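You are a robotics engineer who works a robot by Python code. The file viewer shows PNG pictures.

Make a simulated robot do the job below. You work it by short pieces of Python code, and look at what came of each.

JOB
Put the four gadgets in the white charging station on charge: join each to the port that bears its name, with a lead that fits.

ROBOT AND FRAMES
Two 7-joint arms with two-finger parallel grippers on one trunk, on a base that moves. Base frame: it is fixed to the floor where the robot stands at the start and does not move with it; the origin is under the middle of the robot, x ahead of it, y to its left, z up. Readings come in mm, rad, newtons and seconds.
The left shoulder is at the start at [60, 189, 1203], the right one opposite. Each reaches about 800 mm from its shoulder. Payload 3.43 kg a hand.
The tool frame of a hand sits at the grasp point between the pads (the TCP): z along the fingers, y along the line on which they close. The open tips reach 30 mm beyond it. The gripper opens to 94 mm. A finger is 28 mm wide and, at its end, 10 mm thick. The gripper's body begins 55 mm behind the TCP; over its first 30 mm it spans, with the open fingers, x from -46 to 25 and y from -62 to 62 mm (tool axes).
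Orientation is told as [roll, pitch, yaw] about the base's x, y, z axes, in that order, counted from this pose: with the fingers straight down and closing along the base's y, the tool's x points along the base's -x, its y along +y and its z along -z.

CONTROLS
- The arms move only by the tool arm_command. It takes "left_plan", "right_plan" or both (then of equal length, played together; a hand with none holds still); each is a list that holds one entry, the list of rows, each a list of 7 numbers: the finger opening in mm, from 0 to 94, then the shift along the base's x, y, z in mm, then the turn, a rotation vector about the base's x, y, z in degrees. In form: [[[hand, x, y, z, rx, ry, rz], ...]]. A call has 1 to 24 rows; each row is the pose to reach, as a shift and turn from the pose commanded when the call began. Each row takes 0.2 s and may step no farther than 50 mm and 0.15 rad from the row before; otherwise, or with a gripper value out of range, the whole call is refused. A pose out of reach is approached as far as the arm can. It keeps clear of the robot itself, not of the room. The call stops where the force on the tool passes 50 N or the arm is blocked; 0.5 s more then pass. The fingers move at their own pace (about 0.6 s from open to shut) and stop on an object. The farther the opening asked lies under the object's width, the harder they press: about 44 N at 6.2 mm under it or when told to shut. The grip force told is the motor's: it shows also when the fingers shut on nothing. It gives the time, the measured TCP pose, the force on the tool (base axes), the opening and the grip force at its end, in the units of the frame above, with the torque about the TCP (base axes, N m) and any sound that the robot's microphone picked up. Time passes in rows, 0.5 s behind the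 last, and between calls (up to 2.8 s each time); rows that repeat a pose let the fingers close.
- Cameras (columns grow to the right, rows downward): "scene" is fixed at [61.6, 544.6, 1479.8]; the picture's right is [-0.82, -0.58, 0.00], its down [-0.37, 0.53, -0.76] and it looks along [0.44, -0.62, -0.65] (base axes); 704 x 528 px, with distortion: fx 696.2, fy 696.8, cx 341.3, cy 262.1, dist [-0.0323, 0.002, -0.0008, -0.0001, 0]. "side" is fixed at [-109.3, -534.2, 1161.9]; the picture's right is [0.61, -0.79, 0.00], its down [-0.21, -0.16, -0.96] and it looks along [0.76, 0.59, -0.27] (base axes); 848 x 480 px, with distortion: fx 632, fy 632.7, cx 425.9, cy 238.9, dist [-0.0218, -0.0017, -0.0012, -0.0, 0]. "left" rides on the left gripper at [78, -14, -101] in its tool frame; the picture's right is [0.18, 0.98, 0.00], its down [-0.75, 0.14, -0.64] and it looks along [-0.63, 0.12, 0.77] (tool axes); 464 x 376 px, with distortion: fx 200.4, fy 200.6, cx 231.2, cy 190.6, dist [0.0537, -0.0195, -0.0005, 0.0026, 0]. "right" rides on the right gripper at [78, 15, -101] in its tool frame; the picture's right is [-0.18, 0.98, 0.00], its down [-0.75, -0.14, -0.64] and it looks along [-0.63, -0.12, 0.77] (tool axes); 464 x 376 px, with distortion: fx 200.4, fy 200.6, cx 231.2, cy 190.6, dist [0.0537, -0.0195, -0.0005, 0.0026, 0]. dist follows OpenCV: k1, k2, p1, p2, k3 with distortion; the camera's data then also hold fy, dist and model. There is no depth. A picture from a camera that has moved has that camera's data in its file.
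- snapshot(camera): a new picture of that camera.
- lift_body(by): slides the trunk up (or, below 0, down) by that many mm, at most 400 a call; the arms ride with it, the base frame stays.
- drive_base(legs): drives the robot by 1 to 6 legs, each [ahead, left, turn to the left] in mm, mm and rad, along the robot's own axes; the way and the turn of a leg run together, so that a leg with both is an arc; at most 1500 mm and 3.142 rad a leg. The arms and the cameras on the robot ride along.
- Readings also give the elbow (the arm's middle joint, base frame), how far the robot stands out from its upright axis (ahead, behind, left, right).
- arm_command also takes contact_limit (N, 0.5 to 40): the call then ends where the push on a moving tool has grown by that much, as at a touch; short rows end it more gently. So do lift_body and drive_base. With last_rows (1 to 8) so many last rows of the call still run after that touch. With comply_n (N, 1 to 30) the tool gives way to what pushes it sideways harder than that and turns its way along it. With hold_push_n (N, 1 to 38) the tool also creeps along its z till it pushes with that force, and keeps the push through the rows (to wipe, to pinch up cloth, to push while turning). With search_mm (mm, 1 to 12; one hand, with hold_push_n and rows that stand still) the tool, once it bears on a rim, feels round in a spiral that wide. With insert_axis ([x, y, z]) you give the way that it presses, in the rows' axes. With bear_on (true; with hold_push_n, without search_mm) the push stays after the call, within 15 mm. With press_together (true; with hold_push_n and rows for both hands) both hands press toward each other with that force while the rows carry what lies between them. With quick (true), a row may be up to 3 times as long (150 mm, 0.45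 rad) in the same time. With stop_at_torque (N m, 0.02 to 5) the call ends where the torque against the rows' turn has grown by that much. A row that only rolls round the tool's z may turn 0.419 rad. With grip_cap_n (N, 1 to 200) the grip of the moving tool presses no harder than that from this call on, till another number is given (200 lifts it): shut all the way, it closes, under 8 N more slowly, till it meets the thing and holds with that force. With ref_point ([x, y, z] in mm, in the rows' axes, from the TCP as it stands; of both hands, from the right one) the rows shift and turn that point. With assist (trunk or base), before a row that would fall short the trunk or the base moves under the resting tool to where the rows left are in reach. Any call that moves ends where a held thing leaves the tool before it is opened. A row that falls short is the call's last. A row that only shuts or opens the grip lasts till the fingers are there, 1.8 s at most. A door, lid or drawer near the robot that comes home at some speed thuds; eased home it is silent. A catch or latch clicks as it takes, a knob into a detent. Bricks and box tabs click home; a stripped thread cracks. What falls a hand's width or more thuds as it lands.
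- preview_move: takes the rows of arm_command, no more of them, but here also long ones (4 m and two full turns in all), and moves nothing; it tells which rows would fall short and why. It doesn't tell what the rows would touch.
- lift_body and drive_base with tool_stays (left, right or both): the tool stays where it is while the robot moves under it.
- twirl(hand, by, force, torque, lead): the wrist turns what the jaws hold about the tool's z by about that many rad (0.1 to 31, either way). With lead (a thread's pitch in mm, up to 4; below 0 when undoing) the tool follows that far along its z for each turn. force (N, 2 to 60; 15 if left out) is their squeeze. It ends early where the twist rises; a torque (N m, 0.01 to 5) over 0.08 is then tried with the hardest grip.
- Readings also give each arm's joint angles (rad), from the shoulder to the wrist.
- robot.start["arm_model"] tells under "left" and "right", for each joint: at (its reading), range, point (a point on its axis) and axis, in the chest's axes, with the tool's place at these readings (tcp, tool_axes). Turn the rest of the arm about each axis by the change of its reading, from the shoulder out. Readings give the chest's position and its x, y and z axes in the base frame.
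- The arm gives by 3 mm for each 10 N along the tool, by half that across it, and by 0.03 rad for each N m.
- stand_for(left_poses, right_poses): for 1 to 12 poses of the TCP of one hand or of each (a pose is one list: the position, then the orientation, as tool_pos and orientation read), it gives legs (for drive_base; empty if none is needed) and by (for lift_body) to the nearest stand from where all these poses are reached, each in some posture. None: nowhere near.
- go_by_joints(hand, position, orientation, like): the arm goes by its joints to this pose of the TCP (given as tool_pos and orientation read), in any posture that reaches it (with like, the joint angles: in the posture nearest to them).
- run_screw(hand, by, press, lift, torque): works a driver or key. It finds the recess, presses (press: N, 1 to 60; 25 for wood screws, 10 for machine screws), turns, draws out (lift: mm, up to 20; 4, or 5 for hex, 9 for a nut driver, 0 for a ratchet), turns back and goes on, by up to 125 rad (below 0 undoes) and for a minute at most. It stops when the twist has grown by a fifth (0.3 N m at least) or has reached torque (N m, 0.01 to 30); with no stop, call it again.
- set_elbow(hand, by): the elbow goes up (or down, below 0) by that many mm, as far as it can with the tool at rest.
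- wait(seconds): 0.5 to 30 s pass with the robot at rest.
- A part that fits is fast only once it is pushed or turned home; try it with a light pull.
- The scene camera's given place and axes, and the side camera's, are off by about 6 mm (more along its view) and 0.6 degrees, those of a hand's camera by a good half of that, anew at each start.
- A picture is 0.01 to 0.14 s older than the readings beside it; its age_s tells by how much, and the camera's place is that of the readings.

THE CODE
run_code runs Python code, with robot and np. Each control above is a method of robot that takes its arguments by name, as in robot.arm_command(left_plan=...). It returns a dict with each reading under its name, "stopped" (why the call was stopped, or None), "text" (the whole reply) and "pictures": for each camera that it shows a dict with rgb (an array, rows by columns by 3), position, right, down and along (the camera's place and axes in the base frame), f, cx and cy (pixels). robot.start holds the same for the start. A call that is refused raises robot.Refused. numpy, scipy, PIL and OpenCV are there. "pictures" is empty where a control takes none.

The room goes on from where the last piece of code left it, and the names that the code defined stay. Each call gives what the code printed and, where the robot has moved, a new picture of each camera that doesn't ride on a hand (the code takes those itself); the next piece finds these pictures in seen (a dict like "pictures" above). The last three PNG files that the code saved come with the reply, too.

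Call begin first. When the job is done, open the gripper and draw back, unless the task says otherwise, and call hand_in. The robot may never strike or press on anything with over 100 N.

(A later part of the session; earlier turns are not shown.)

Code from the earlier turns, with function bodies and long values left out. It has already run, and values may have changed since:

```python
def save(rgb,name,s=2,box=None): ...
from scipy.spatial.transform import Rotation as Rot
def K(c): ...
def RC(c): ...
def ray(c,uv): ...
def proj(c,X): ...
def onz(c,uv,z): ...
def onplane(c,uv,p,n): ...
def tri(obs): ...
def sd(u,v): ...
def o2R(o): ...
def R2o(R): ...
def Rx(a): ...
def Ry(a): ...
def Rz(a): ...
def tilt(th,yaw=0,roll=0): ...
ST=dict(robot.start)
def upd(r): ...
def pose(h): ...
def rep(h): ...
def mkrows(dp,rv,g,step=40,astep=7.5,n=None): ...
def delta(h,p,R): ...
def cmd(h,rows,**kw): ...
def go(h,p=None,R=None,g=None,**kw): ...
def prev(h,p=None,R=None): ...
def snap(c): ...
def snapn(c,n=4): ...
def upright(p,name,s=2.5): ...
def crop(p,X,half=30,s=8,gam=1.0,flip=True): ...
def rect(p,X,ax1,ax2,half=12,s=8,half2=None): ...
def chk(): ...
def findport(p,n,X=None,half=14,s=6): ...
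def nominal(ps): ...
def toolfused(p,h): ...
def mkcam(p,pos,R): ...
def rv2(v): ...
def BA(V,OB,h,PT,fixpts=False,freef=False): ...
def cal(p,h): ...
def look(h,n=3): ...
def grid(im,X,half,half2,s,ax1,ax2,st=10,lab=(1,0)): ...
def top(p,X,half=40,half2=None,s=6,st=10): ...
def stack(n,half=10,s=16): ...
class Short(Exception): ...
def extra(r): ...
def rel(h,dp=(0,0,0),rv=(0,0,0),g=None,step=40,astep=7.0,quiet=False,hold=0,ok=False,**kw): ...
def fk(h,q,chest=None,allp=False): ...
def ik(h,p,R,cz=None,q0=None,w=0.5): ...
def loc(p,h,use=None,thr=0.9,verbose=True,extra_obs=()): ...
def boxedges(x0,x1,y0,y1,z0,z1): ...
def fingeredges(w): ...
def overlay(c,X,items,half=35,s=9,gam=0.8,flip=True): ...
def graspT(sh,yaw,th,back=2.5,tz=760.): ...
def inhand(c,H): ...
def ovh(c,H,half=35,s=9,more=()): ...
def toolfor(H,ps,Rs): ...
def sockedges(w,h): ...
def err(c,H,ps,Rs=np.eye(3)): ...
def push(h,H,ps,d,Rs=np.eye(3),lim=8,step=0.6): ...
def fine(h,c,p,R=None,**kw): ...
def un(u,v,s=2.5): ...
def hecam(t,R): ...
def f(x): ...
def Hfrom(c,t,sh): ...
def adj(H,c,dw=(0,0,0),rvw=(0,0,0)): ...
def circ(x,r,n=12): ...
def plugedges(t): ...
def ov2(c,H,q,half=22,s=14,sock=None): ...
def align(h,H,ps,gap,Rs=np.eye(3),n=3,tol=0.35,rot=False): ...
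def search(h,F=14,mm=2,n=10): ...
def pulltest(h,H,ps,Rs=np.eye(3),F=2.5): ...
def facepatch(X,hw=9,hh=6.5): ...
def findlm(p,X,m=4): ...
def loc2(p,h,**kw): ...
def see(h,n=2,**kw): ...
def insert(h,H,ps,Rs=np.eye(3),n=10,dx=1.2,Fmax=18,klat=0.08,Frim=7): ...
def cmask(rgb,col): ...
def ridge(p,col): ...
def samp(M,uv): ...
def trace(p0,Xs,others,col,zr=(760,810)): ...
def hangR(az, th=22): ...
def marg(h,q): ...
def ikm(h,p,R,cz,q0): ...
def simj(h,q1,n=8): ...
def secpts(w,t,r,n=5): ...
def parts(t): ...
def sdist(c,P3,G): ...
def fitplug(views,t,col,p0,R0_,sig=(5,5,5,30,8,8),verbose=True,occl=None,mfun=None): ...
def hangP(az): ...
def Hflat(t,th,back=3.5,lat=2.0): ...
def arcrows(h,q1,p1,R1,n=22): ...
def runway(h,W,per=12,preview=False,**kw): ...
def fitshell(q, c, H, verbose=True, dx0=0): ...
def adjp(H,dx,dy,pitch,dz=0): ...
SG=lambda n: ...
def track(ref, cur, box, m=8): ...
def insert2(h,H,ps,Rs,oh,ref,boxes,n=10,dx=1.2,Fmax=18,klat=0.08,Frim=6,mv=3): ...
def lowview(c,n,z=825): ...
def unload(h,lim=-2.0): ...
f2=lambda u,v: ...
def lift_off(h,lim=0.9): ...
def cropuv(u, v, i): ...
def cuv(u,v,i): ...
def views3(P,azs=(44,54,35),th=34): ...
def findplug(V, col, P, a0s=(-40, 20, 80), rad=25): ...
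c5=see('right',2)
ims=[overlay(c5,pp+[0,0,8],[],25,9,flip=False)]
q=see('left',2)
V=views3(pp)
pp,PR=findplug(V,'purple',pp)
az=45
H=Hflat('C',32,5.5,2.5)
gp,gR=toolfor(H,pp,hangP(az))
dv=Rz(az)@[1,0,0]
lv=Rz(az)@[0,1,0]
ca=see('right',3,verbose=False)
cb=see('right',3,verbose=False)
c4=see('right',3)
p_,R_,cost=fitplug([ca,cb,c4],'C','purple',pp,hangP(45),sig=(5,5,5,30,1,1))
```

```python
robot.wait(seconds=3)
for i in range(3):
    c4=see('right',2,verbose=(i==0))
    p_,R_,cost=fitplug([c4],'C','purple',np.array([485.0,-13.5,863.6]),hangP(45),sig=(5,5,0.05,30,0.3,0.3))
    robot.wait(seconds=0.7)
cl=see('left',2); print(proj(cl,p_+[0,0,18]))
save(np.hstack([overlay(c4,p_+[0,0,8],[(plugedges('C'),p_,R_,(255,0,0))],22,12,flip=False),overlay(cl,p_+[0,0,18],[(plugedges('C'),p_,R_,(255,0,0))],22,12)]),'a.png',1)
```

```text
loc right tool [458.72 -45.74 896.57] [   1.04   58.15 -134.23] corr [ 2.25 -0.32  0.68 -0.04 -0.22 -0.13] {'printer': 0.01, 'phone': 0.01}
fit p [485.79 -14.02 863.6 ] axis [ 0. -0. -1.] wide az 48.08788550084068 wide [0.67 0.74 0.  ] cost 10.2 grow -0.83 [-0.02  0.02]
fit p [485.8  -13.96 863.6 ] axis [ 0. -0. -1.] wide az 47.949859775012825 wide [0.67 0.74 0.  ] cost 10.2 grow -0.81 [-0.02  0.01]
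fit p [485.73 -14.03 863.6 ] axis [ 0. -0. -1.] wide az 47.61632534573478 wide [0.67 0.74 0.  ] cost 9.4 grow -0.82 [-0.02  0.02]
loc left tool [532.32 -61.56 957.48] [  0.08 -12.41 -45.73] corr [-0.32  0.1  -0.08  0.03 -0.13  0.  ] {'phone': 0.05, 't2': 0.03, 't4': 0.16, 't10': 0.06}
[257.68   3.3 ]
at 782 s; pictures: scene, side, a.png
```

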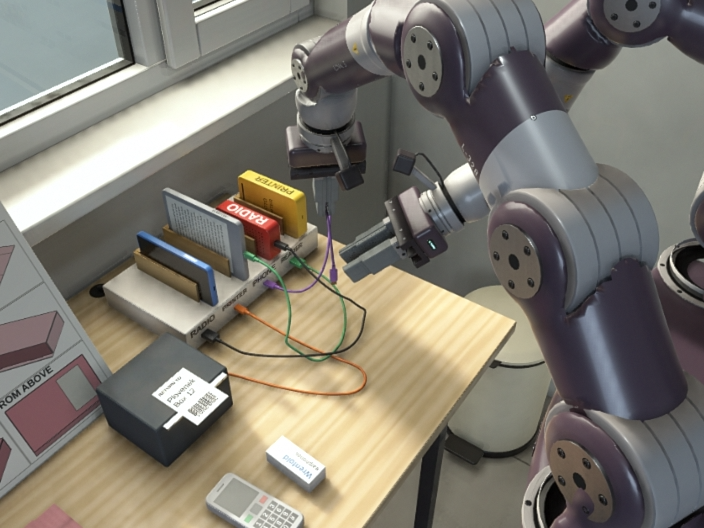

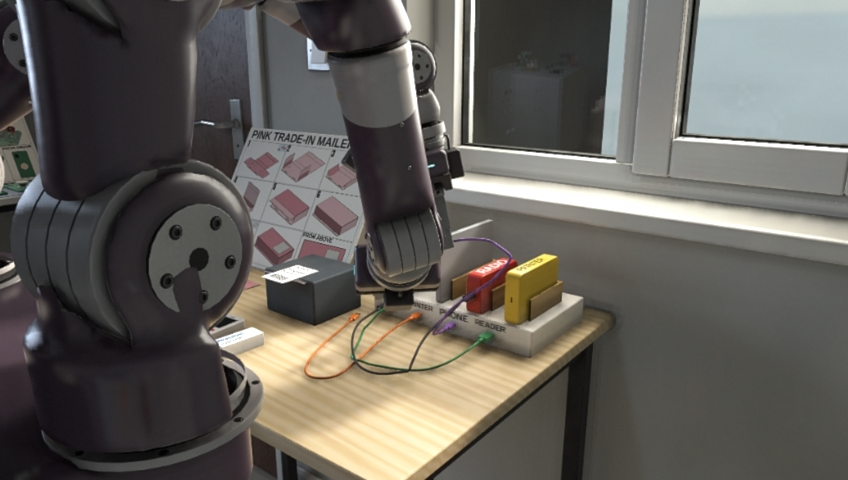

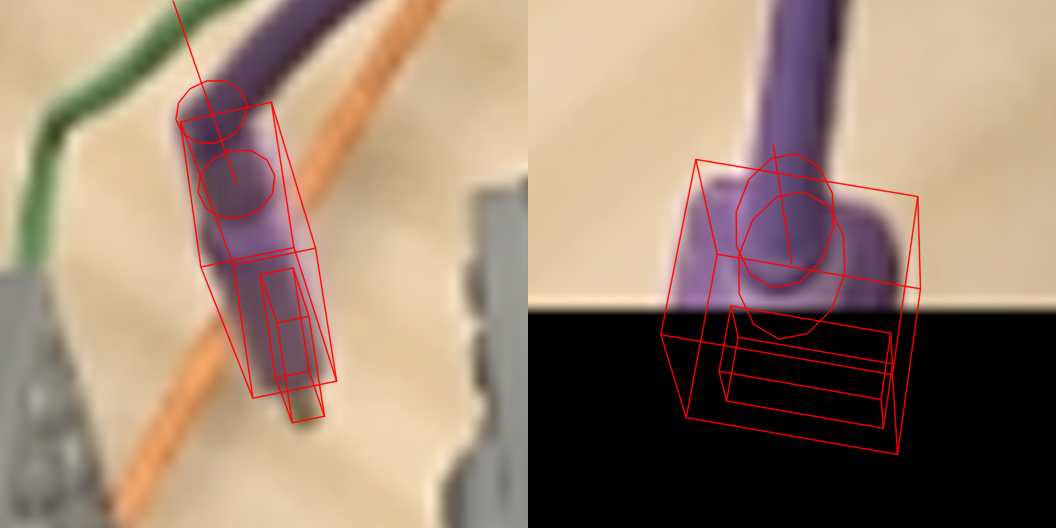

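```python
pp=np.array([485.7,-13.9,863.6]); az=47
gp,gR=toolfor(H,pp,hangP(az)); tp,TR=c4['tool']
rel('right',gp-tp,Rot.from_matrix(gR@TR.T).as_rotvec(degrees=True),step=6,hold=2)
for i in range(2):
    c5=see('right',2)
    p_,R_,cost=fitplug([c5],'C','purple',pp,hangP(az),sig=(5,5,0.05,30,0.3,0.3))
    g2,_=toolfor(H,p_,hangP(az)); d=g2-c5['tool'][0]; print('resid',d)
    if np.linalg.norm(d)<0.9: break
    rel('right',d*0.8,step=2,hold=2,quiet=True)
cl=see('left',2)
save(np.hstack([overlay(c5,p_+[0,0,8],[(plugedges('C'),p_,R_,(255,0,0))],25,11,flip=False),overlay(cl,p_+[0,0,18],[(plugedges('C'),p_,R_,(255,0,0))],25,11)]),'a.png',1)
```

```text
right p [474.8 -27.  898.7] o [  -0.92   57.52 -133.79] F [0.3, -0.8, -1.2] M [0.02, 0.02, -0.03] w 23.6 g 0.0 stop None t 783.6
loc right tool [476.59 -26.85 900.06] [  -0.62   57.83 -133.63] corr [ 2.05  0.14  0.93  0.07 -0.25 -0.06] {'printer': 0.0, 'phone': 0.01}
fit p [485.1  -18.11 863.6 ] axis [ 0.  0. -1.] wide az 61.13541009478897 wide [0.48 0.88 0.  ] cost 16.1 grow -4.71 [-0.01 -0.01]
resid [-1.34 -3.29 -3.19]
loc right tool [473.95 -27.87 897.47] [  -0.37   57.66 -133.39] corr [ 0.96 -0.46  1.19 -0.13 -0.24  0.01] {'printer': 0.01}
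fit p [486.72 -10.96 863.6 ] axis [ 0.  0. -1.] wide az 47.05449417223606 wide [0.68 0.73 0.  ] cost 15.0 grow -1.15 [-0.01  0.04]
resid [ 2.92  4.88 -0.6 ]
loc left tool [532.24 -61.55 957.45] [  0.11 -12.43 -45.73] corr [-0.35  0.11 -0.17  0.03 -0.16  0.02] {'phone': 0.06, 't2': 0.03, 't4': 0.16, 't10': 0.06}
at 786 s; pictures: scene, side, a.png
```

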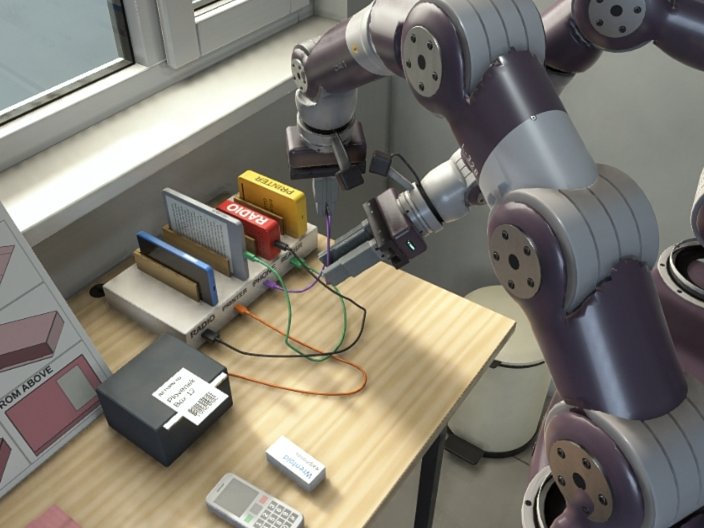

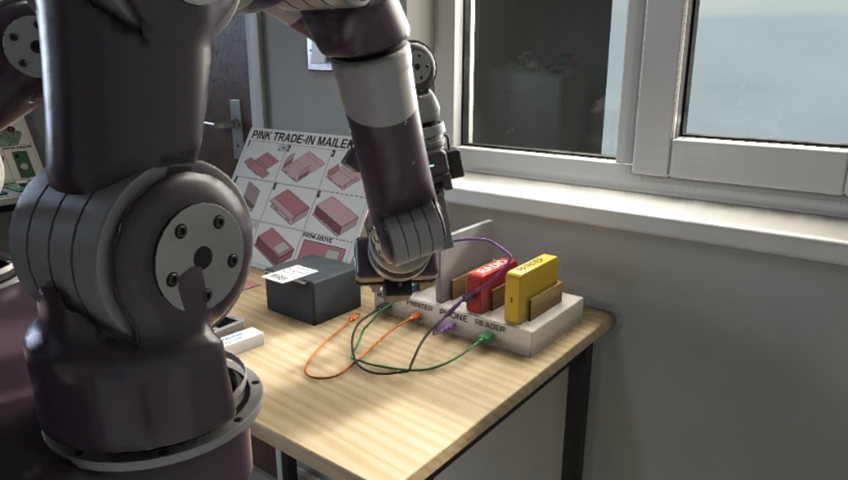

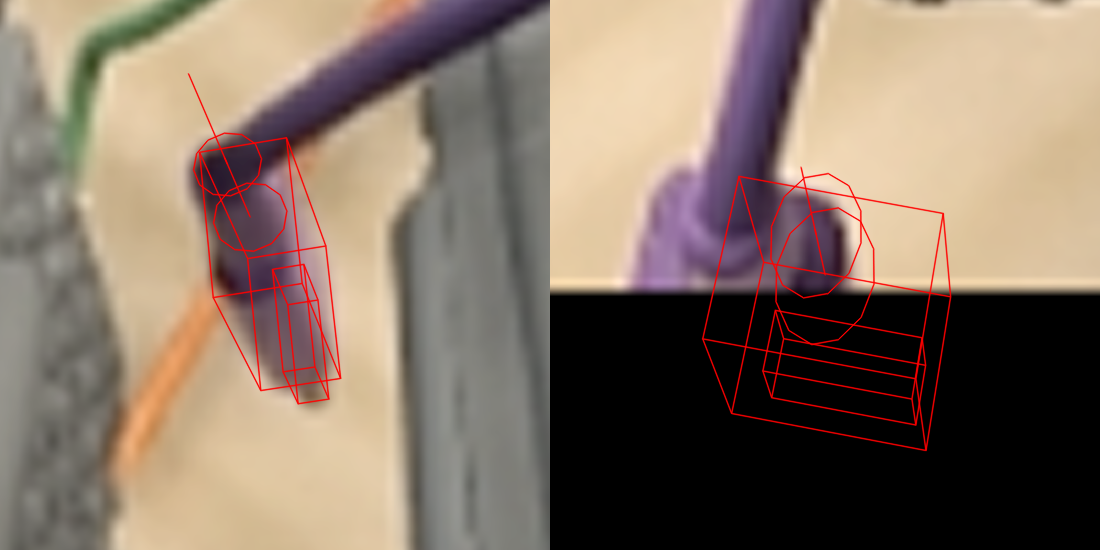

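```python
rel('right',-dv*35,step=8,quiet=True)
rel('right',g=46,hold=2,quiet=True)
print(ikm('left',[536,-55,960],tilt(17,-34),None,ST['left_joint angles']))
go('left',[536,-55,960],tilt(17,-34),step=6,contact_limit=2.5)
robot.wait(seconds=3)
P0=np.array([488,-20,860.])
V=[]
for dd,lat,dz in ((75,-35,30),(75,30,30),(48,0,33)):
    go('right',P0+Rz(45)@[-dd,lat,dz],hangR(45,32),quiet=True,step=20); robot.wait(seconds=1); V.append(see('right',3))
pp,PR=findplug(V,'purple',P0,a0s=(45,))
```

```text
(array([-0.46,  0.69,  0.05,  1.44,  0.06,  0.68, -0.18]), np.float64(0.0001894286374070174), np.float64(0.28333040550201716))
left p [535.8 -56.2 959.7] o [  0.4  -16.79 -34.49] F [0.0, 0.0, 0.3] M [0.01, 0.02, 0.02] w 2.0 g 43.8 stop None t 789.1
loc right tool [460.77 -98.53 891.39] [   0.83   58.32 -133.98] corr [ 1.34  0.15  1.76 -0.02 -0.36  0.05] {'printer': 0.01}
loc right tool [414.88 -50.4  888.88] [   0.66   58.04 -134.74] corr [ 1.61 -0.02  0.28  0.02 -0.2  -0.16] {'t0': 0.05, 't1': 0.07, 't2': 0.03, 't6': 0.01, 't11': 0.01}
loc right tool [455.69 -53.72 894.5 ] [  -0.55   58.02 -135.75] corr [ 0.67  0.9   0.82  0.11  0.01 -0.21] {'printer': 0.08, 't0': 0.02, 't2': 0.07, 't6': 0.06, 't11': 0.13}
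centre [485.5 -19.5 872.5] 8.672586
fit p [485.4  -19.2  861.48] axis [ 0.05  0.05 -1.  ] wide az 46.267720951847465 wide [0.69 0.72 0.07] cost 24.4 grow -0.68 [ 0.15 -0.67  0.06  0.05 -0.25  0.28]
at 799 s; pictures: scene, side, a.png
```

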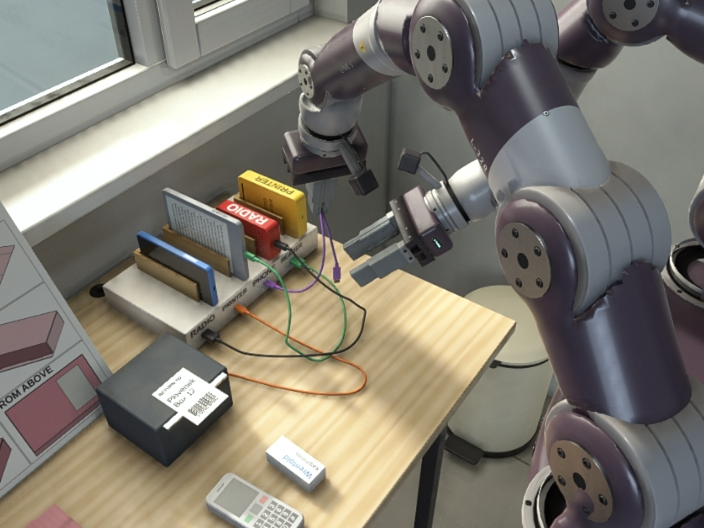

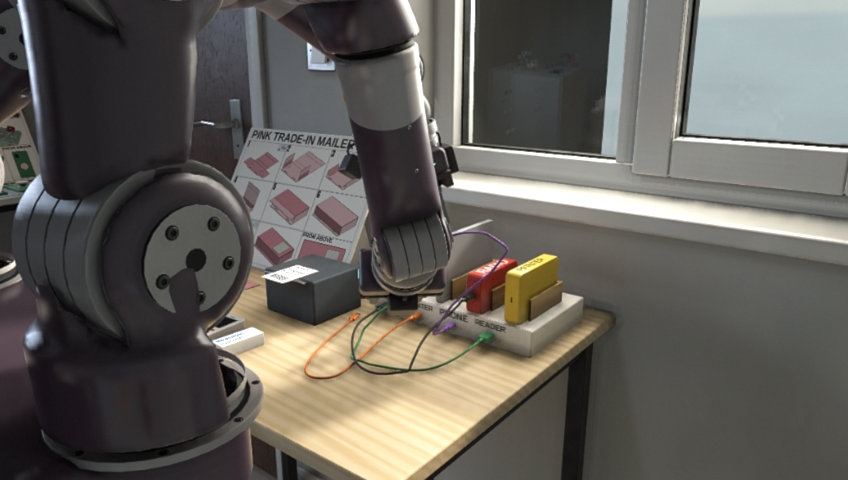

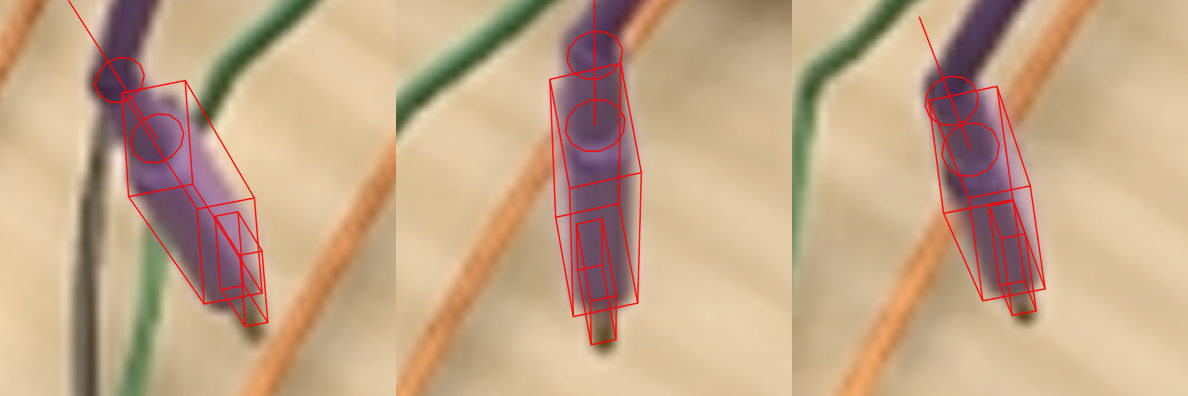

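```python
pp=np.array([485.0,-19.6,861.5]); az=45
H=Hflat('C',32,7,2.0); H['p']=H['p']+[0,-1.0,0]
gp,gR=toolfor(H,pp,hangP(az)); dv=Rz(az)@[1,0,0]; tp,TR=V[2]['tool']
rel('right',gp-dv*12-tp,Rot.from_matrix(gR@TR.T).as_rotvec(degrees=True),step=6,hold=2)
c5=see('right',2); rel('right',gp-c5['tool'][0],step=3,hold=3)
c5=see('right',2); print('resid',gp-c5['tool'][0])
it=[(plugedges('C'),pp,hangP(az),(255,0,0))]
ims=[overlay(c5,pp+[0,0,8],it,25,8,flip=False)]
for g in (28,18,12):
    rel('right',g=g,hold=2)
    ims.append(overlay(see('right',2,verbose=False),pp+[0,0,8],it,25,8,flip=False))
save(np.hstack(ims),'a.png',1)
```

```text
right p [465.3 -39.6 894.8] o [   0.     57.93 -135.05] F [-0.9, 0.6, -0.2] M [-0.03, -0.01, 0.01] w 45.5 g 0.0 stop None t 799.7
loc right tool [466.64 -39.65 895.56] [   0.25   58.01 -134.99] corr [ 1.28  0.62  0.38 -0.01 -0.15 -0.13] {'phone': 0.03, 't0': 0.06, 't2': 0.04, 't8': 0.02, 't9': 0.02}
right p [473.  -32.7 895.2] o [   0.     57.93 -135.05] F [-0.4, 0.5, 0.4] M [-0.02, 0.01, -0.02] w 45.5 g 0.1 stop None t 801.2
loc right tool [475.6  -32.65 895.8 ] [   0.28   58.08 -134.91] corr [ 1.67 -0.19  0.32  0.04 -0.2  -0.09] {'t8': 0.04, 't10': 0.02}
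resid [-1.22  1.02  0.47]
right p [472.9 -32.5 895.4] o [  -0.11   57.93 -135.16] F [1.0, -0.3, -0.5] M [-0.01, 0.01, 0.0] w 27.6 g 0.1 stop None t 802.6
right p [472.8 -32.3 895.6] o [  -0.23   57.87 -135.28] F [0.3, -0.1, -0.9] M [0.01, -0.01, -0.02] w 17.6 g 0.0 stop None t 803.8
right p [472.8 -32.4 895. ] o [   0.06   57.75 -134.65] F [0.5, 0.2, -0.1] M [0.01, -0.02, 0.0] w 12.5 g 0.1 stop None t 805.2
at 805 s; pictures: scene, side, a.png
```

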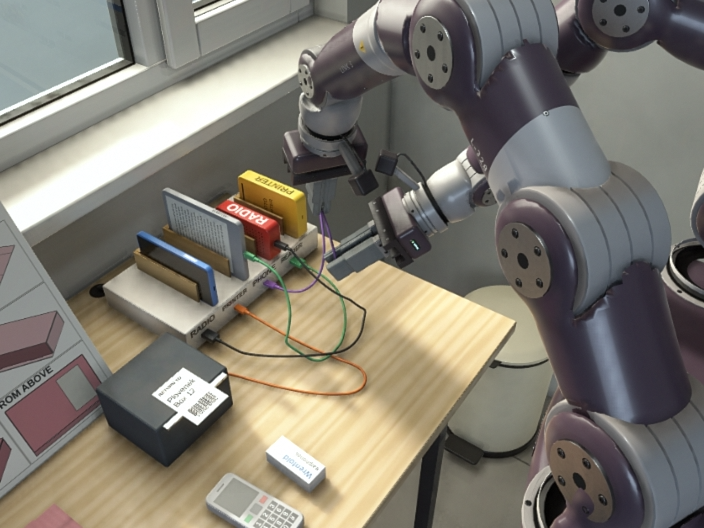

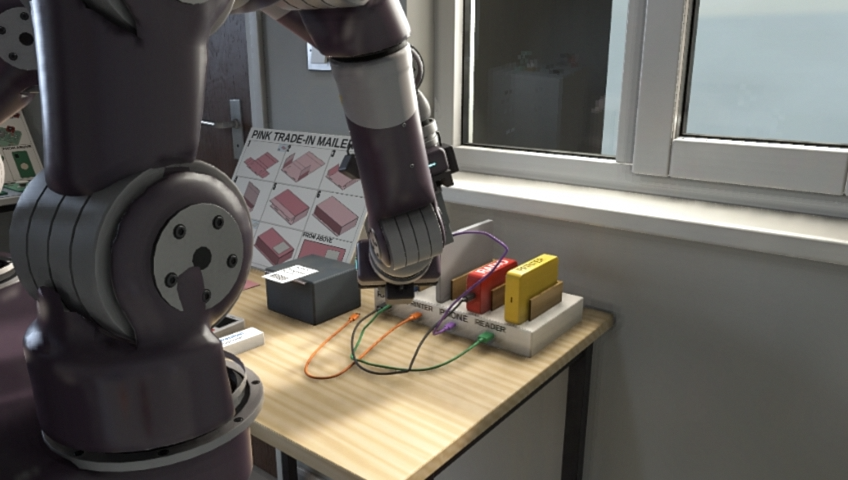

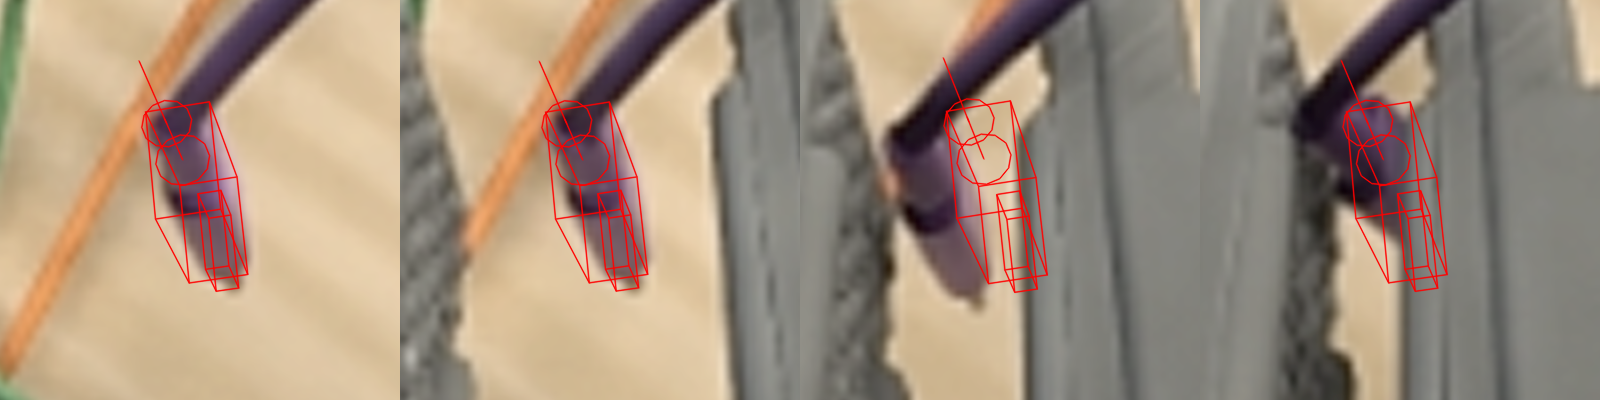

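```python
rel('right',g=8,hold=2)
ims=[overlay(see('right',2,verbose=False),pp+[0,0,8],it,25,10,flip=False)]
rel('right',g=0,hold=4)
ims.append(overlay(see('right',2,verbose=False),pp+[0,0,8],it,25,10,flip=False))
save(np.hstack(ims),'a.png',1)
s=snapn('scene',4); save(s['rgb'],'b.png',8,(290,210,400,310))
```

```text
right p [472.3 -33.5 894.3] o [  -0.06   58.04 -134.87] F [0.0, 0.9, 0.0] M [0.0, 0.01, 0.0] w 8.4 g 0.8 stop None t 810.9
right p [472.8 -33.2 894.4] o [  -0.4    58.04 -135.16] F [0.8, -0.1, -0.2] M [0.01, -0.01, -0.02] w 4.6 g 34.4 stop None t 812.3
at 812 s; pictures: scene, side, a.png, b.png
```

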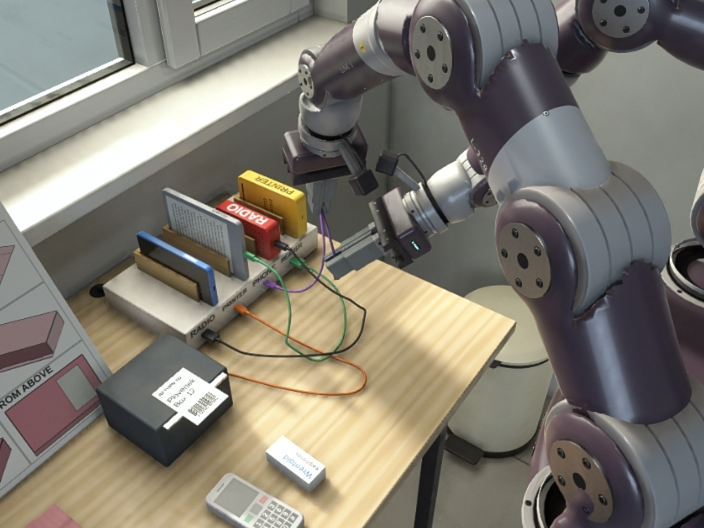

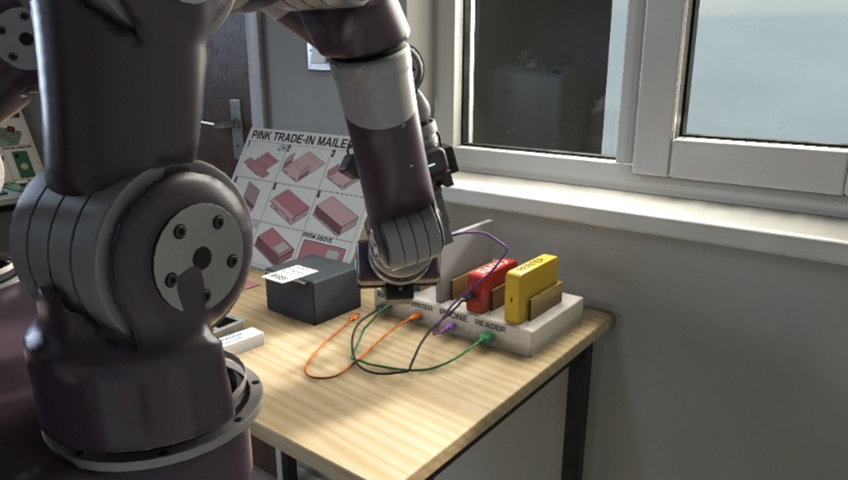

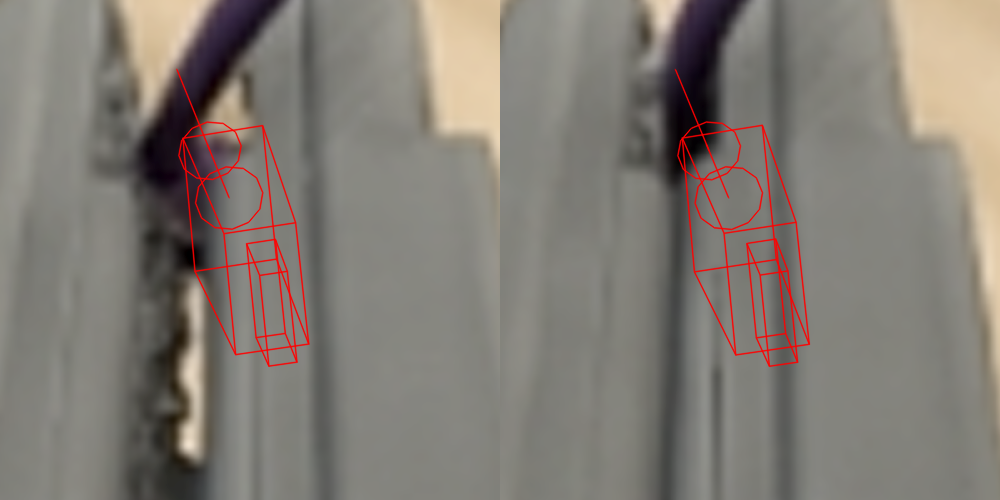

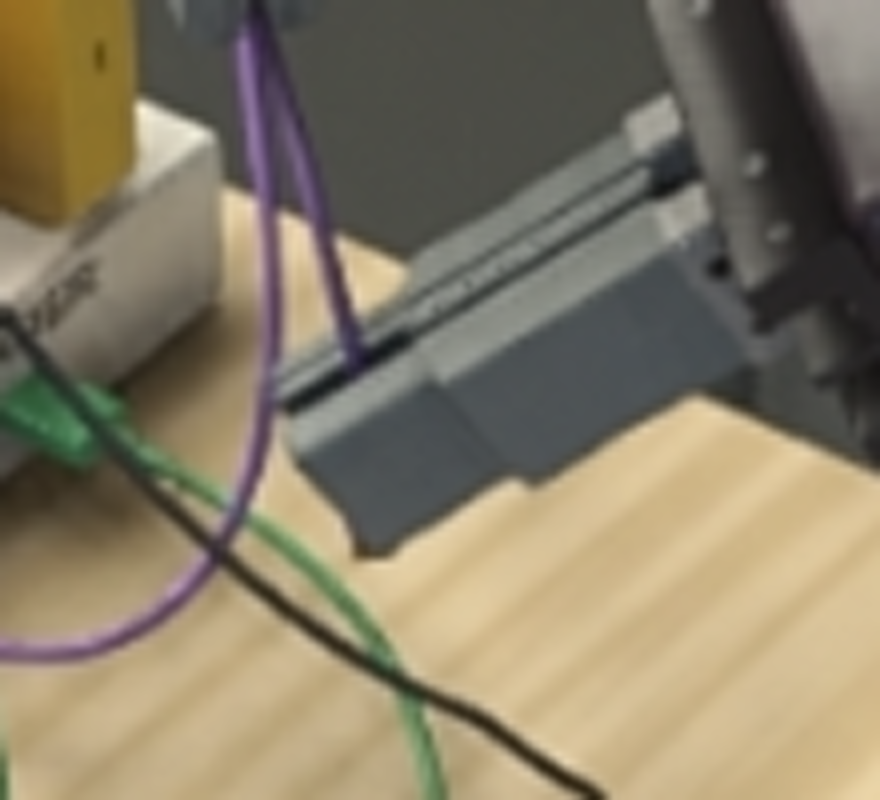

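```python
rel('left',g=24,hold=3)
rel('left',[0,5,45],step=15,contact_limit=4)
go('left',[530,60,1010],tilt(22,-55),g=50)
go('left',[500,170,970],tilt(25,-75),g=50)
pf=np.array([490,-10,905.])
q_,e,m=ikm('right',pf,tilt(32),None,[-0.3,0.3,0.8,1.3,-0.4,0.4,0.7]); print(q_,e,m)
W=arcrows('right',q_,pf,tilt(32),24)
for p,R in W[1::3]: print(p+R@H['p'],(R@H['R'])[:,0],'cam',p+R@[90,0,-105])
s=snapn('scene',3); save(s['rgb'],'b.png',4,(180,150,460,420))
```

```text
left p [535.7 -55.9 959.7] o [  0.23 -16.79 -34.38] F [0.2, 0.5, 0.0] M [0.0, 0.01, -0.04] w 24.0 g 0.0 stop None t 813.5
left p [ 535.2  -53.  1006.2] o [  0.23 -16.79 -34.38] F [-0.5, 0.2, 0.2] M [0.01, -0.01, -0.01] w 24.0 g 0.0 stop None t 815.7
left p [ 529.1   57.8 1009.4] o [  0.06 -22.06 -54.83] F [0.5, -0.7, -0.1] M [0.0, -0.02, 0.0] w 50.0 g 0.1 stop None t 817.1
left p [501.9 173.4 967.7] o [ -0.17 -25.15 -74.94] F [0.1, -0.6, -0.3] M [-0.03, 0.02, 0.0] w 50.0 g 0.1 stop None t 819.1
[-0.51  0.15  0.86  1.48 -1.07  0.3   1.49] 0.0003709987391739196 0.46582463017740416
[482.16 -19.15 859.13] [-0.04 -0.07 -1.  ] cam [ 459.06  -56.14 1029.99]
[479.48 -20.76 858.86] [-0.03 -0.24 -0.97] cam [ 472.22  -35.72 1034.41]
[480.54 -24.97 859.51] [ 0.07 -0.41 -0.91] cam [ 472.04   -8.05 1034.83]
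[485.87 -29.34 861.75] [ 0.26 -0.55 -0.8 ] cam [ 457.46   18.22 1029.16]
[494.66 -31.56 865.91] [ 0.49 -0.59 -0.64] cam [ 432.07   35.23 1016.63]
[505.15 -30.04 871.85] [ 0.73 -0.52 -0.45] cam [402.57  38.04 998.08]
[515.22 -24.28 879.03] [ 0.9  -0.35 -0.25] cam [376.54  25.57 975.87]
[522.95 -14.78 886.56] [ 0.99 -0.09 -0.06] cam [360.45   0.38 953.32]
at 819 s; pictures: scene, side, b.png
```

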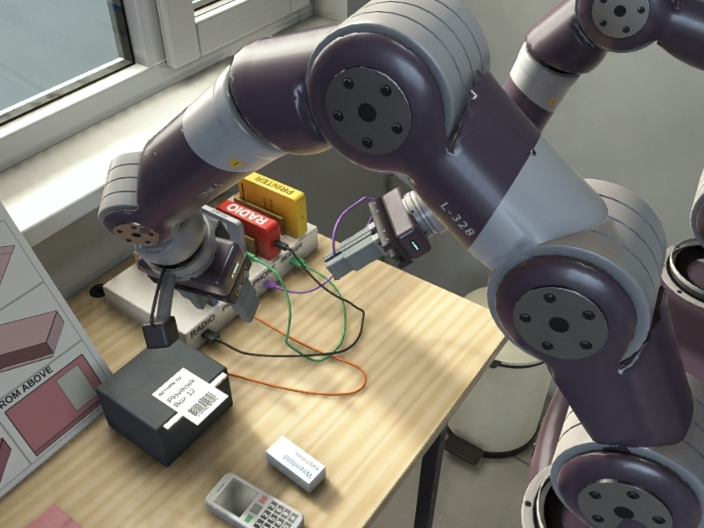

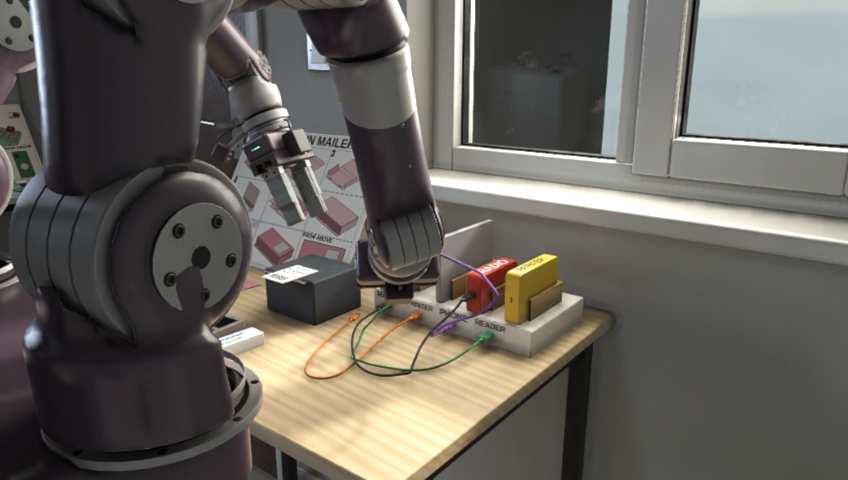

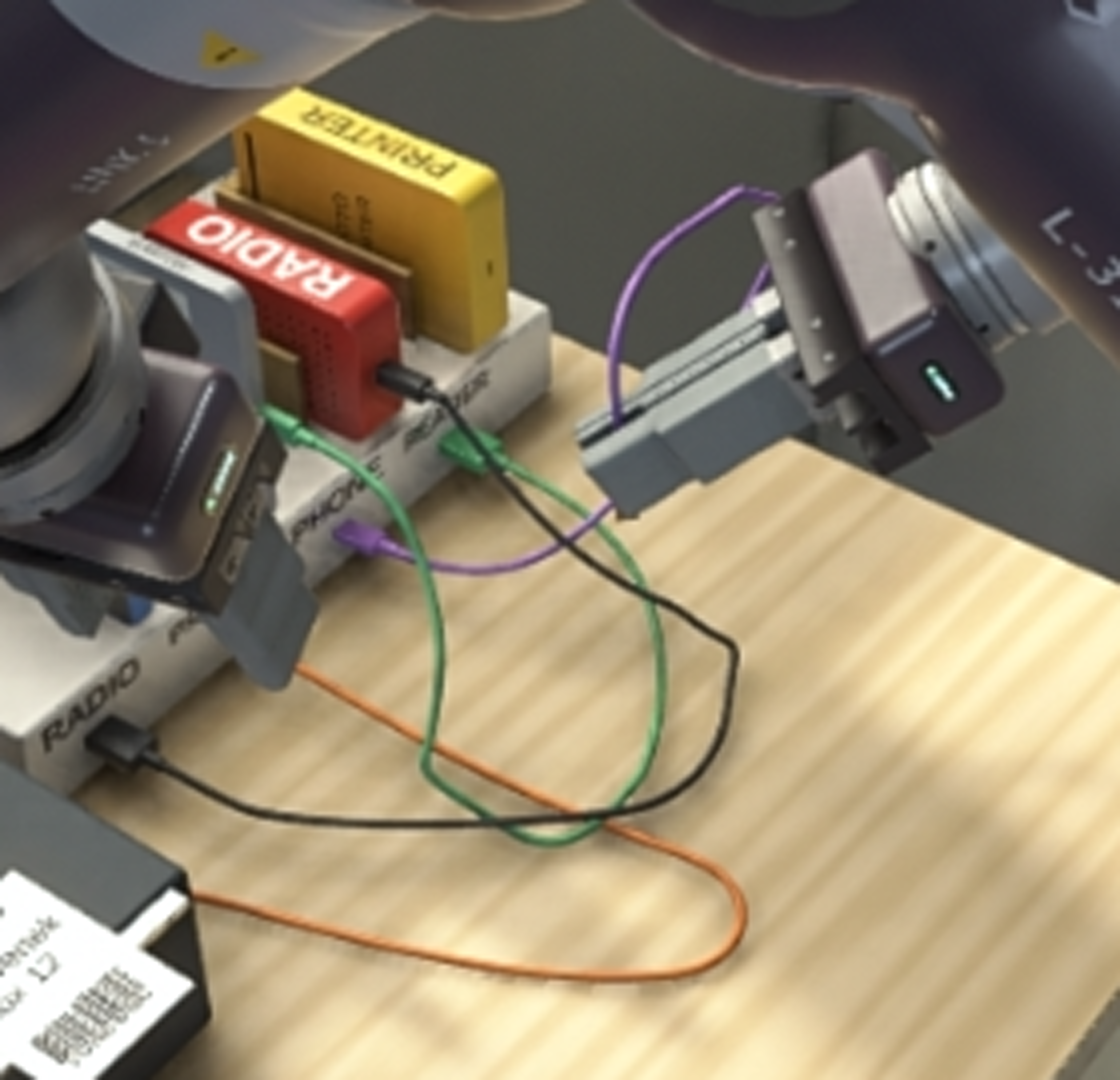

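```python
runway('right',W,per=12,contact_limit=4)
s=snapn('scene',3); save(s['rgb'],'b.png',4,(180,150,460,420))
cl=see('left',2); upright(cl,'a.png',2.5)
c=see('right',2); upright(c,'c.png',2)
```

```text
right p [482.6 -20.4 901.9] o [  4.53  16.73 -62.74] F [0.4, -0.8, -0.1] M [0.01, 0.02, 0.0] w 4.6 g 34.3 stop None t 822.1
[-0.246, 0.531, 0.417, 1.403, 0.417, 0.824, 1.061] []
right p [488.1 -10.  907.4] o [  0.   -32.14   0.11] F [0.4, 0.2, -0.2] M [0.01, 0.03, -0.01] w 4.6 g 33.9 stop None t 825.5
[-0.513, 0.14, 0.853, 1.506, -1.093, 0.297, 1.517] []
loc left tool [502.86 173.17 967.42] [ -0.15 -25.25 -74.94] corr [-0.   -0.15  0.09 -0.03 -0.01 -0.02] {'t0': 0.0}
loc right tool [488.34  -7.43 906.52] [  0.15 -32.18   0.29] corr [ 0.48  2.09 -0.67  0.08 -0.07  0.12] {'printer': 0.01, 'phone': 0.09, 't0': 0.02, 't1': 0.07, 't2': 0.05}
at 826 s; pictures: scene, side, b.png, a.png, c.png
```

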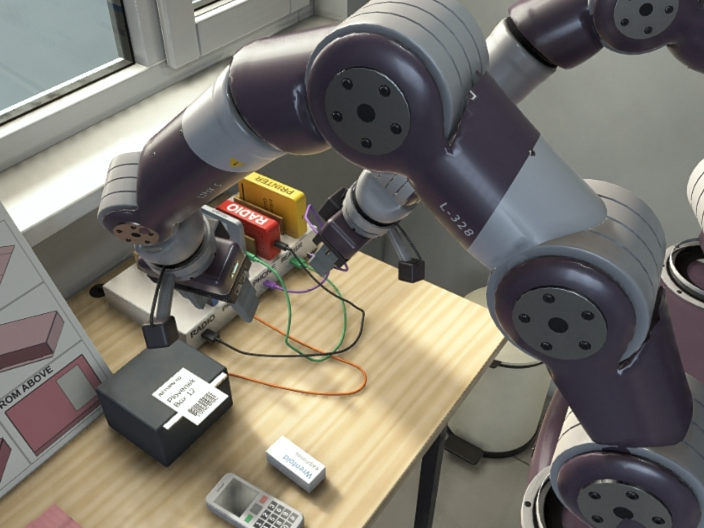

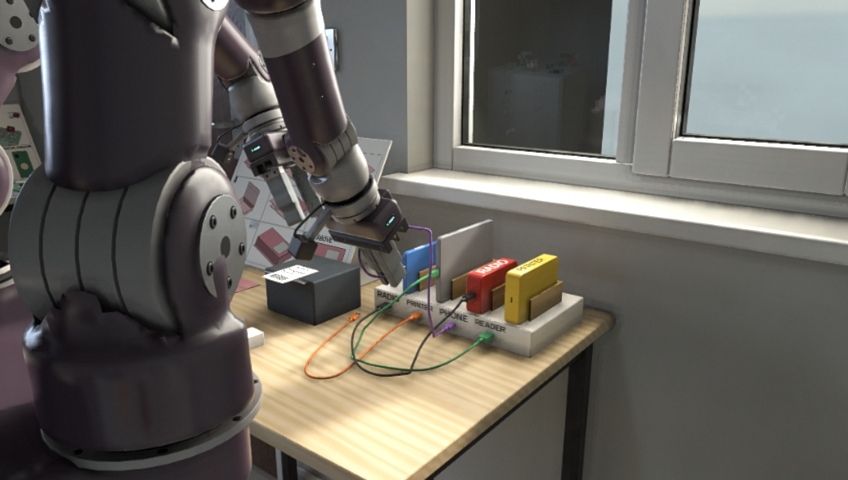

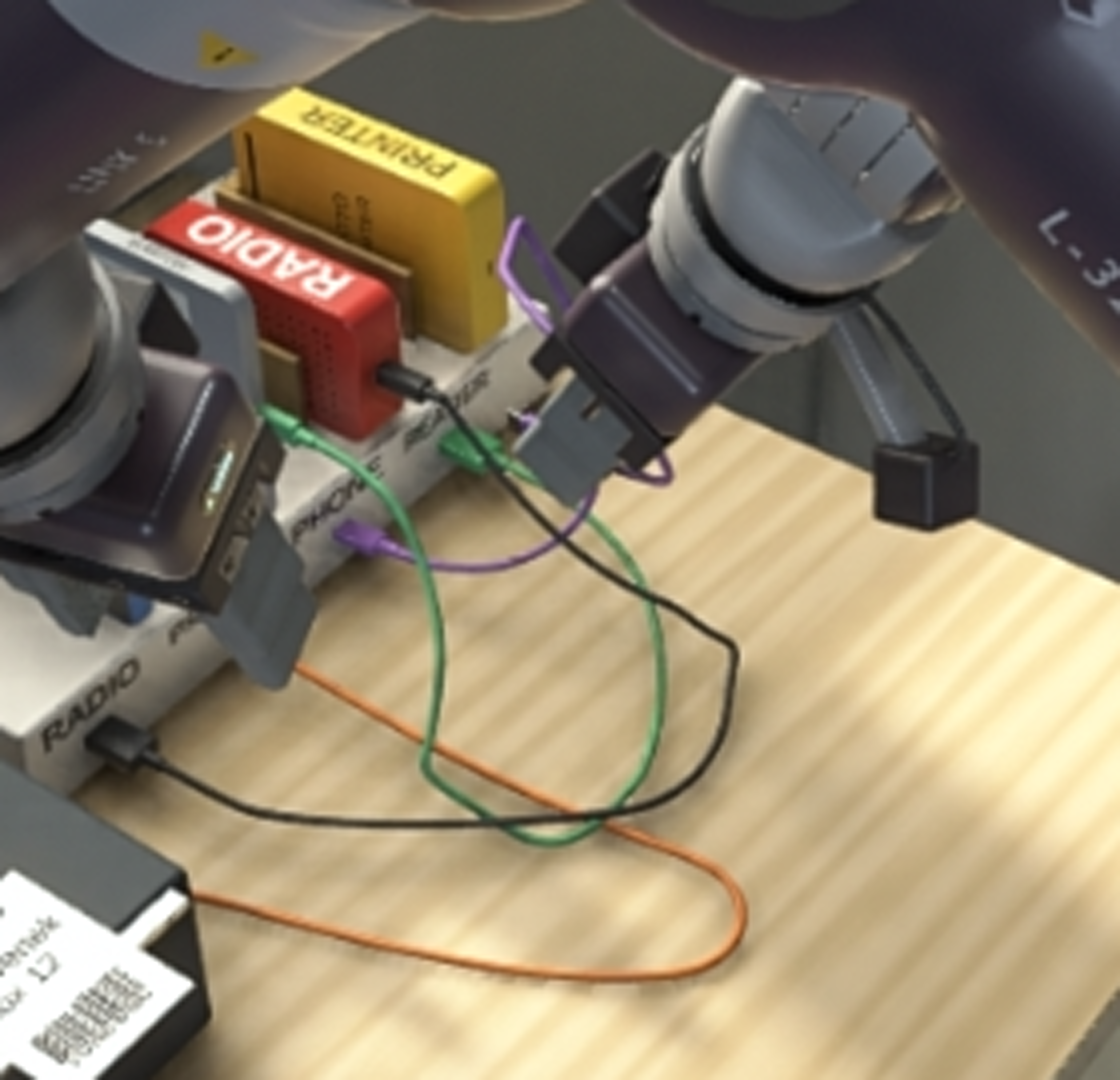

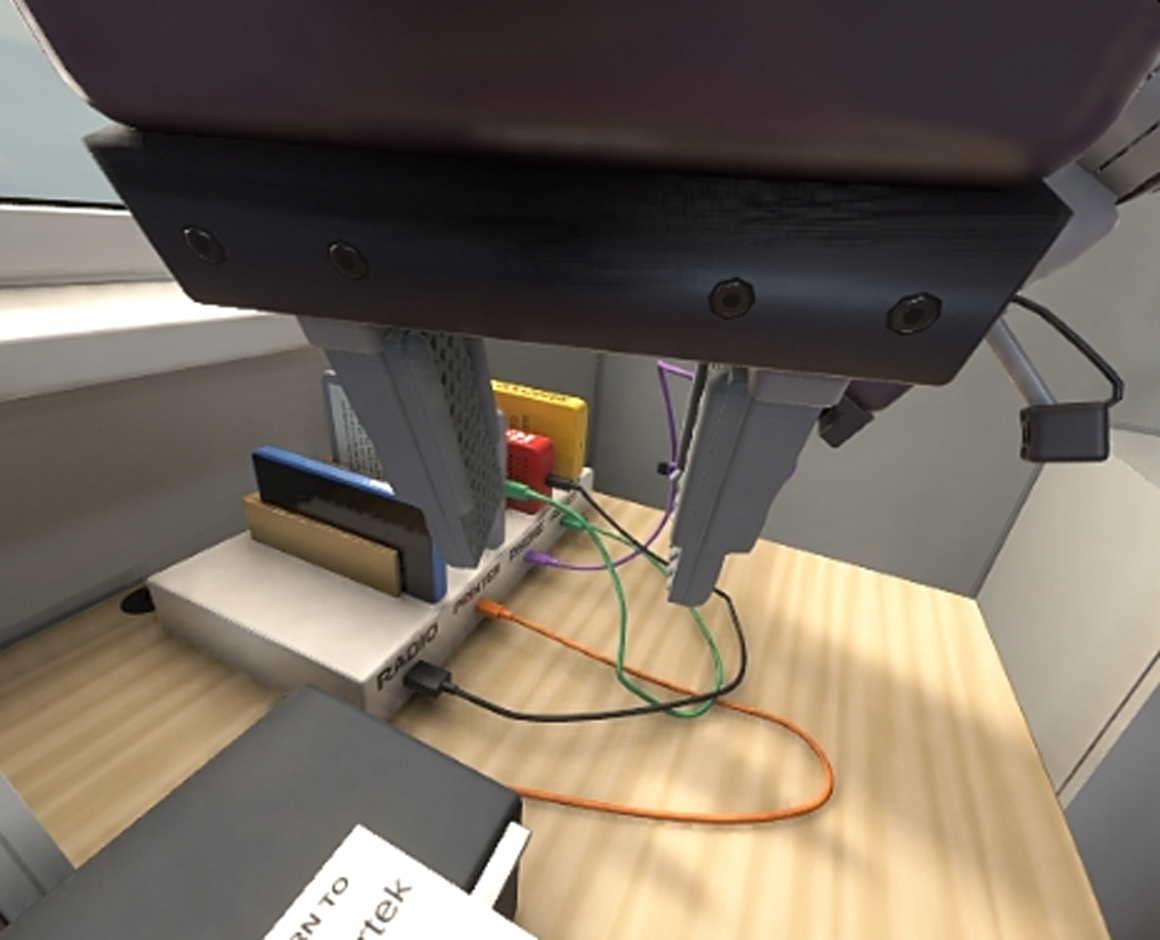

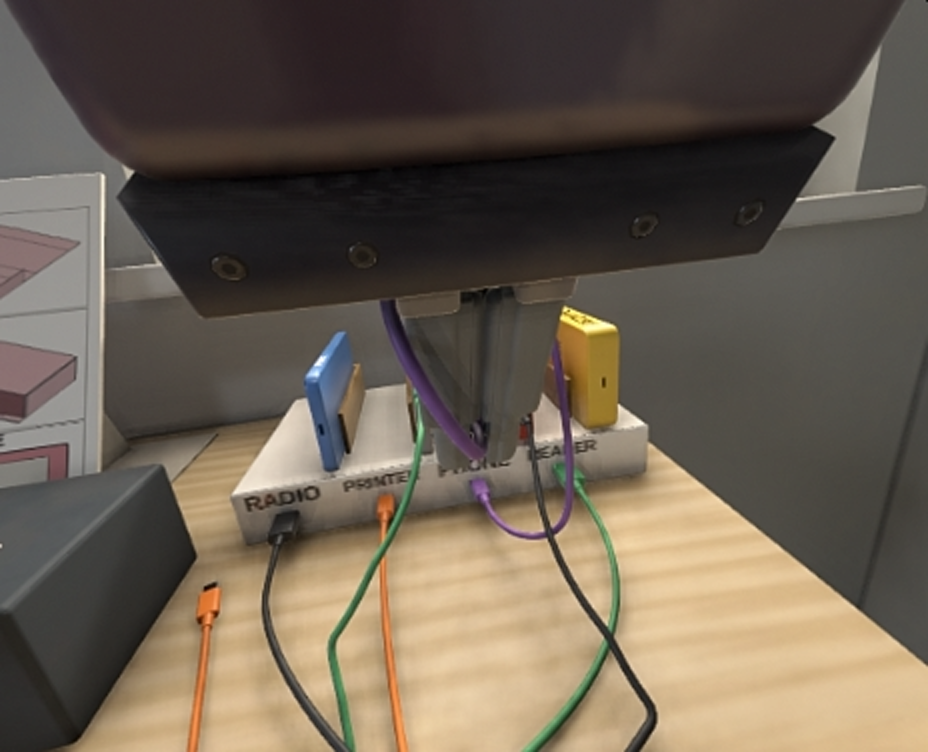

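```python
go('left',[500,190,970],tilt(28,-85),g=80)
for p,th in (([470,0,950],10),([460,15,990],5),([450,30,1010],5)):
    print(ikm('right',p,tilt(th),None,ST['right_joint angles']))
go('right',[470,0,950],tilt(10),step=10,contact_limit=2.5)
cl=look('left',2); upright(cl,'a.png',2)
go('right',[460,15,990],tilt(5),step=10,contact_limit=2.5,ok=True)
d=snapn('side',3); save(d['rgb'],'b.png',5,(290,150,530,400))
c=see('right',2); upright(c,'c.png',2)
```

```text
left p [501.5 183.5 968.1] o [ -0.06 -26.99 -81.19] F [-0.5, -0.4, -0.4] M [0.0, -0.03, 0.01] w 79.9 g 0.1 stop None t 826.4
  >> ['left hand out of reach, approached as far as the arm can: row 2 (row 2: joint 6 at its end (1 is at the shoulder); short by 7.0 mm and 0.07 rad)']
Traceback (most recent call last):
  File "code155", line 2, in <module>
    go('left',[500,190,970],tilt(28,-85),g=80)
    ~~^^^^^^^^^^^^^^^^^^^^^^^^^^^^^^^^^^^^^^^^
  File "code3", line 42, in go
    dp,rv=delta(h,p,R); return rel(h,dp,rv,g,**kw)
                               ~~~^^^^^^^^^^^^^^^^
  File "code19", line 17, in rel
    if bad and not ok: raise Short(str(r['stopped'])+str(ex))
                       ^^^^^^^^^^^^^^^^^^^^^^^^^^^^^^^^^^^^^^
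Short: None['left hand out of reach, approached as far as the arm can: row 2 (row 2: joint 6 at its end (1 is at the shoulder); short by 7.0 mm and 0.07 rad)']
at 826 s; pictures: scene, side
```

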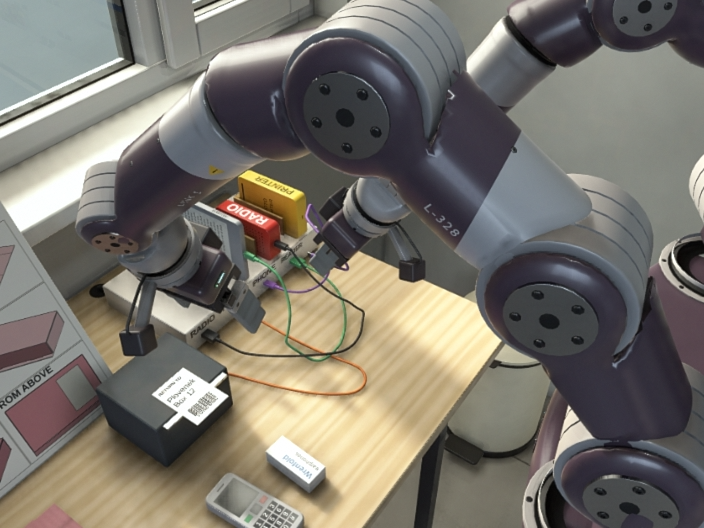

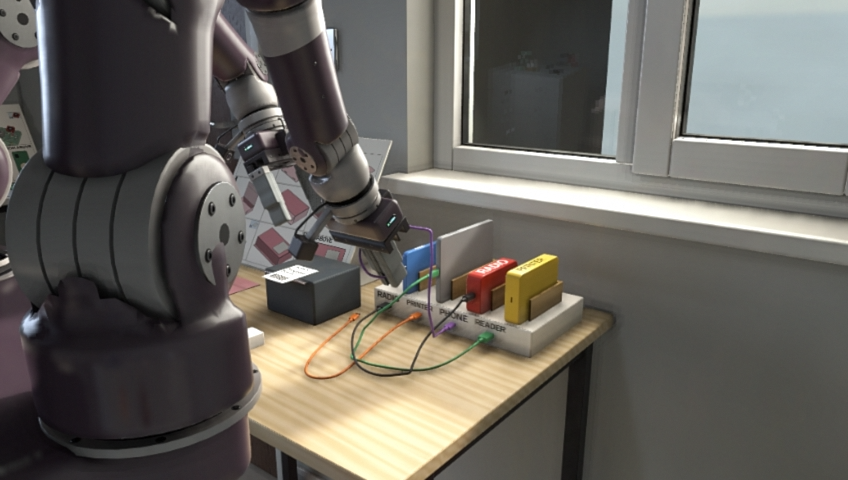

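```python
for p,th in (([470,0,950],10),([460,15,990],5),([450,30,1010],5)):
    print(ikm('right',p,tilt(th),None,ST['right_joint angles']))
go('right',[470,0,950],tilt(10),step=10,contact_limit=2.5)
cl=look('left',2); upright(cl,'a.png',2)
go('right',[460,10,985],tilt(6),step=10,contact_limit=2.5,ok=True)
d=snapn('side',3); save(d['rgb'],'b.png',5,(290,150,530,400))
c=see('right',2); upright(c,'c.png',2)
```

```text
(array([-0.47,  0.21,  0.75,  1.26, -0.11,  0.77,  0.54]), np.float64(0.0004305788194277265), np.float64(0.19217980236355492))
(array([-0.49,  0.26,  0.59,  1.26, -0.05,  0.96,  0.52]), np.float64(0.0016104889013156118), np.float64(1.1102230246251565e-16))
(array([-0.53,  0.37,  0.29,  1.45, -0.05,  0.96,  0.56]), np.float64(0.0073969760645631434), np.float64(1.1102230246251565e-16))
right p [473.  -2. 949.] o [  0.   -10.03   0.23] F [-0.5, 0.8, 0.1] M [-0.01, -0.03, -0.01] w 4.6 g 33.9 stop None t 828.8
right p [459.1  12.8 987.6] o [-0.11 -5.67 -0.11] F [0.0, -0.6, -0.1] M [0.01, 0.03, -0.02] w 4.6 g 33.8 stop None t 831.3
loc right tool [459.63  11.29 987.65] [-0.12 -5.67 -0.13] corr [0. 0. 0. 0. 0. 0.] {}
at 831 s; pictures: scene, side, a.png, b.png, c.png
```

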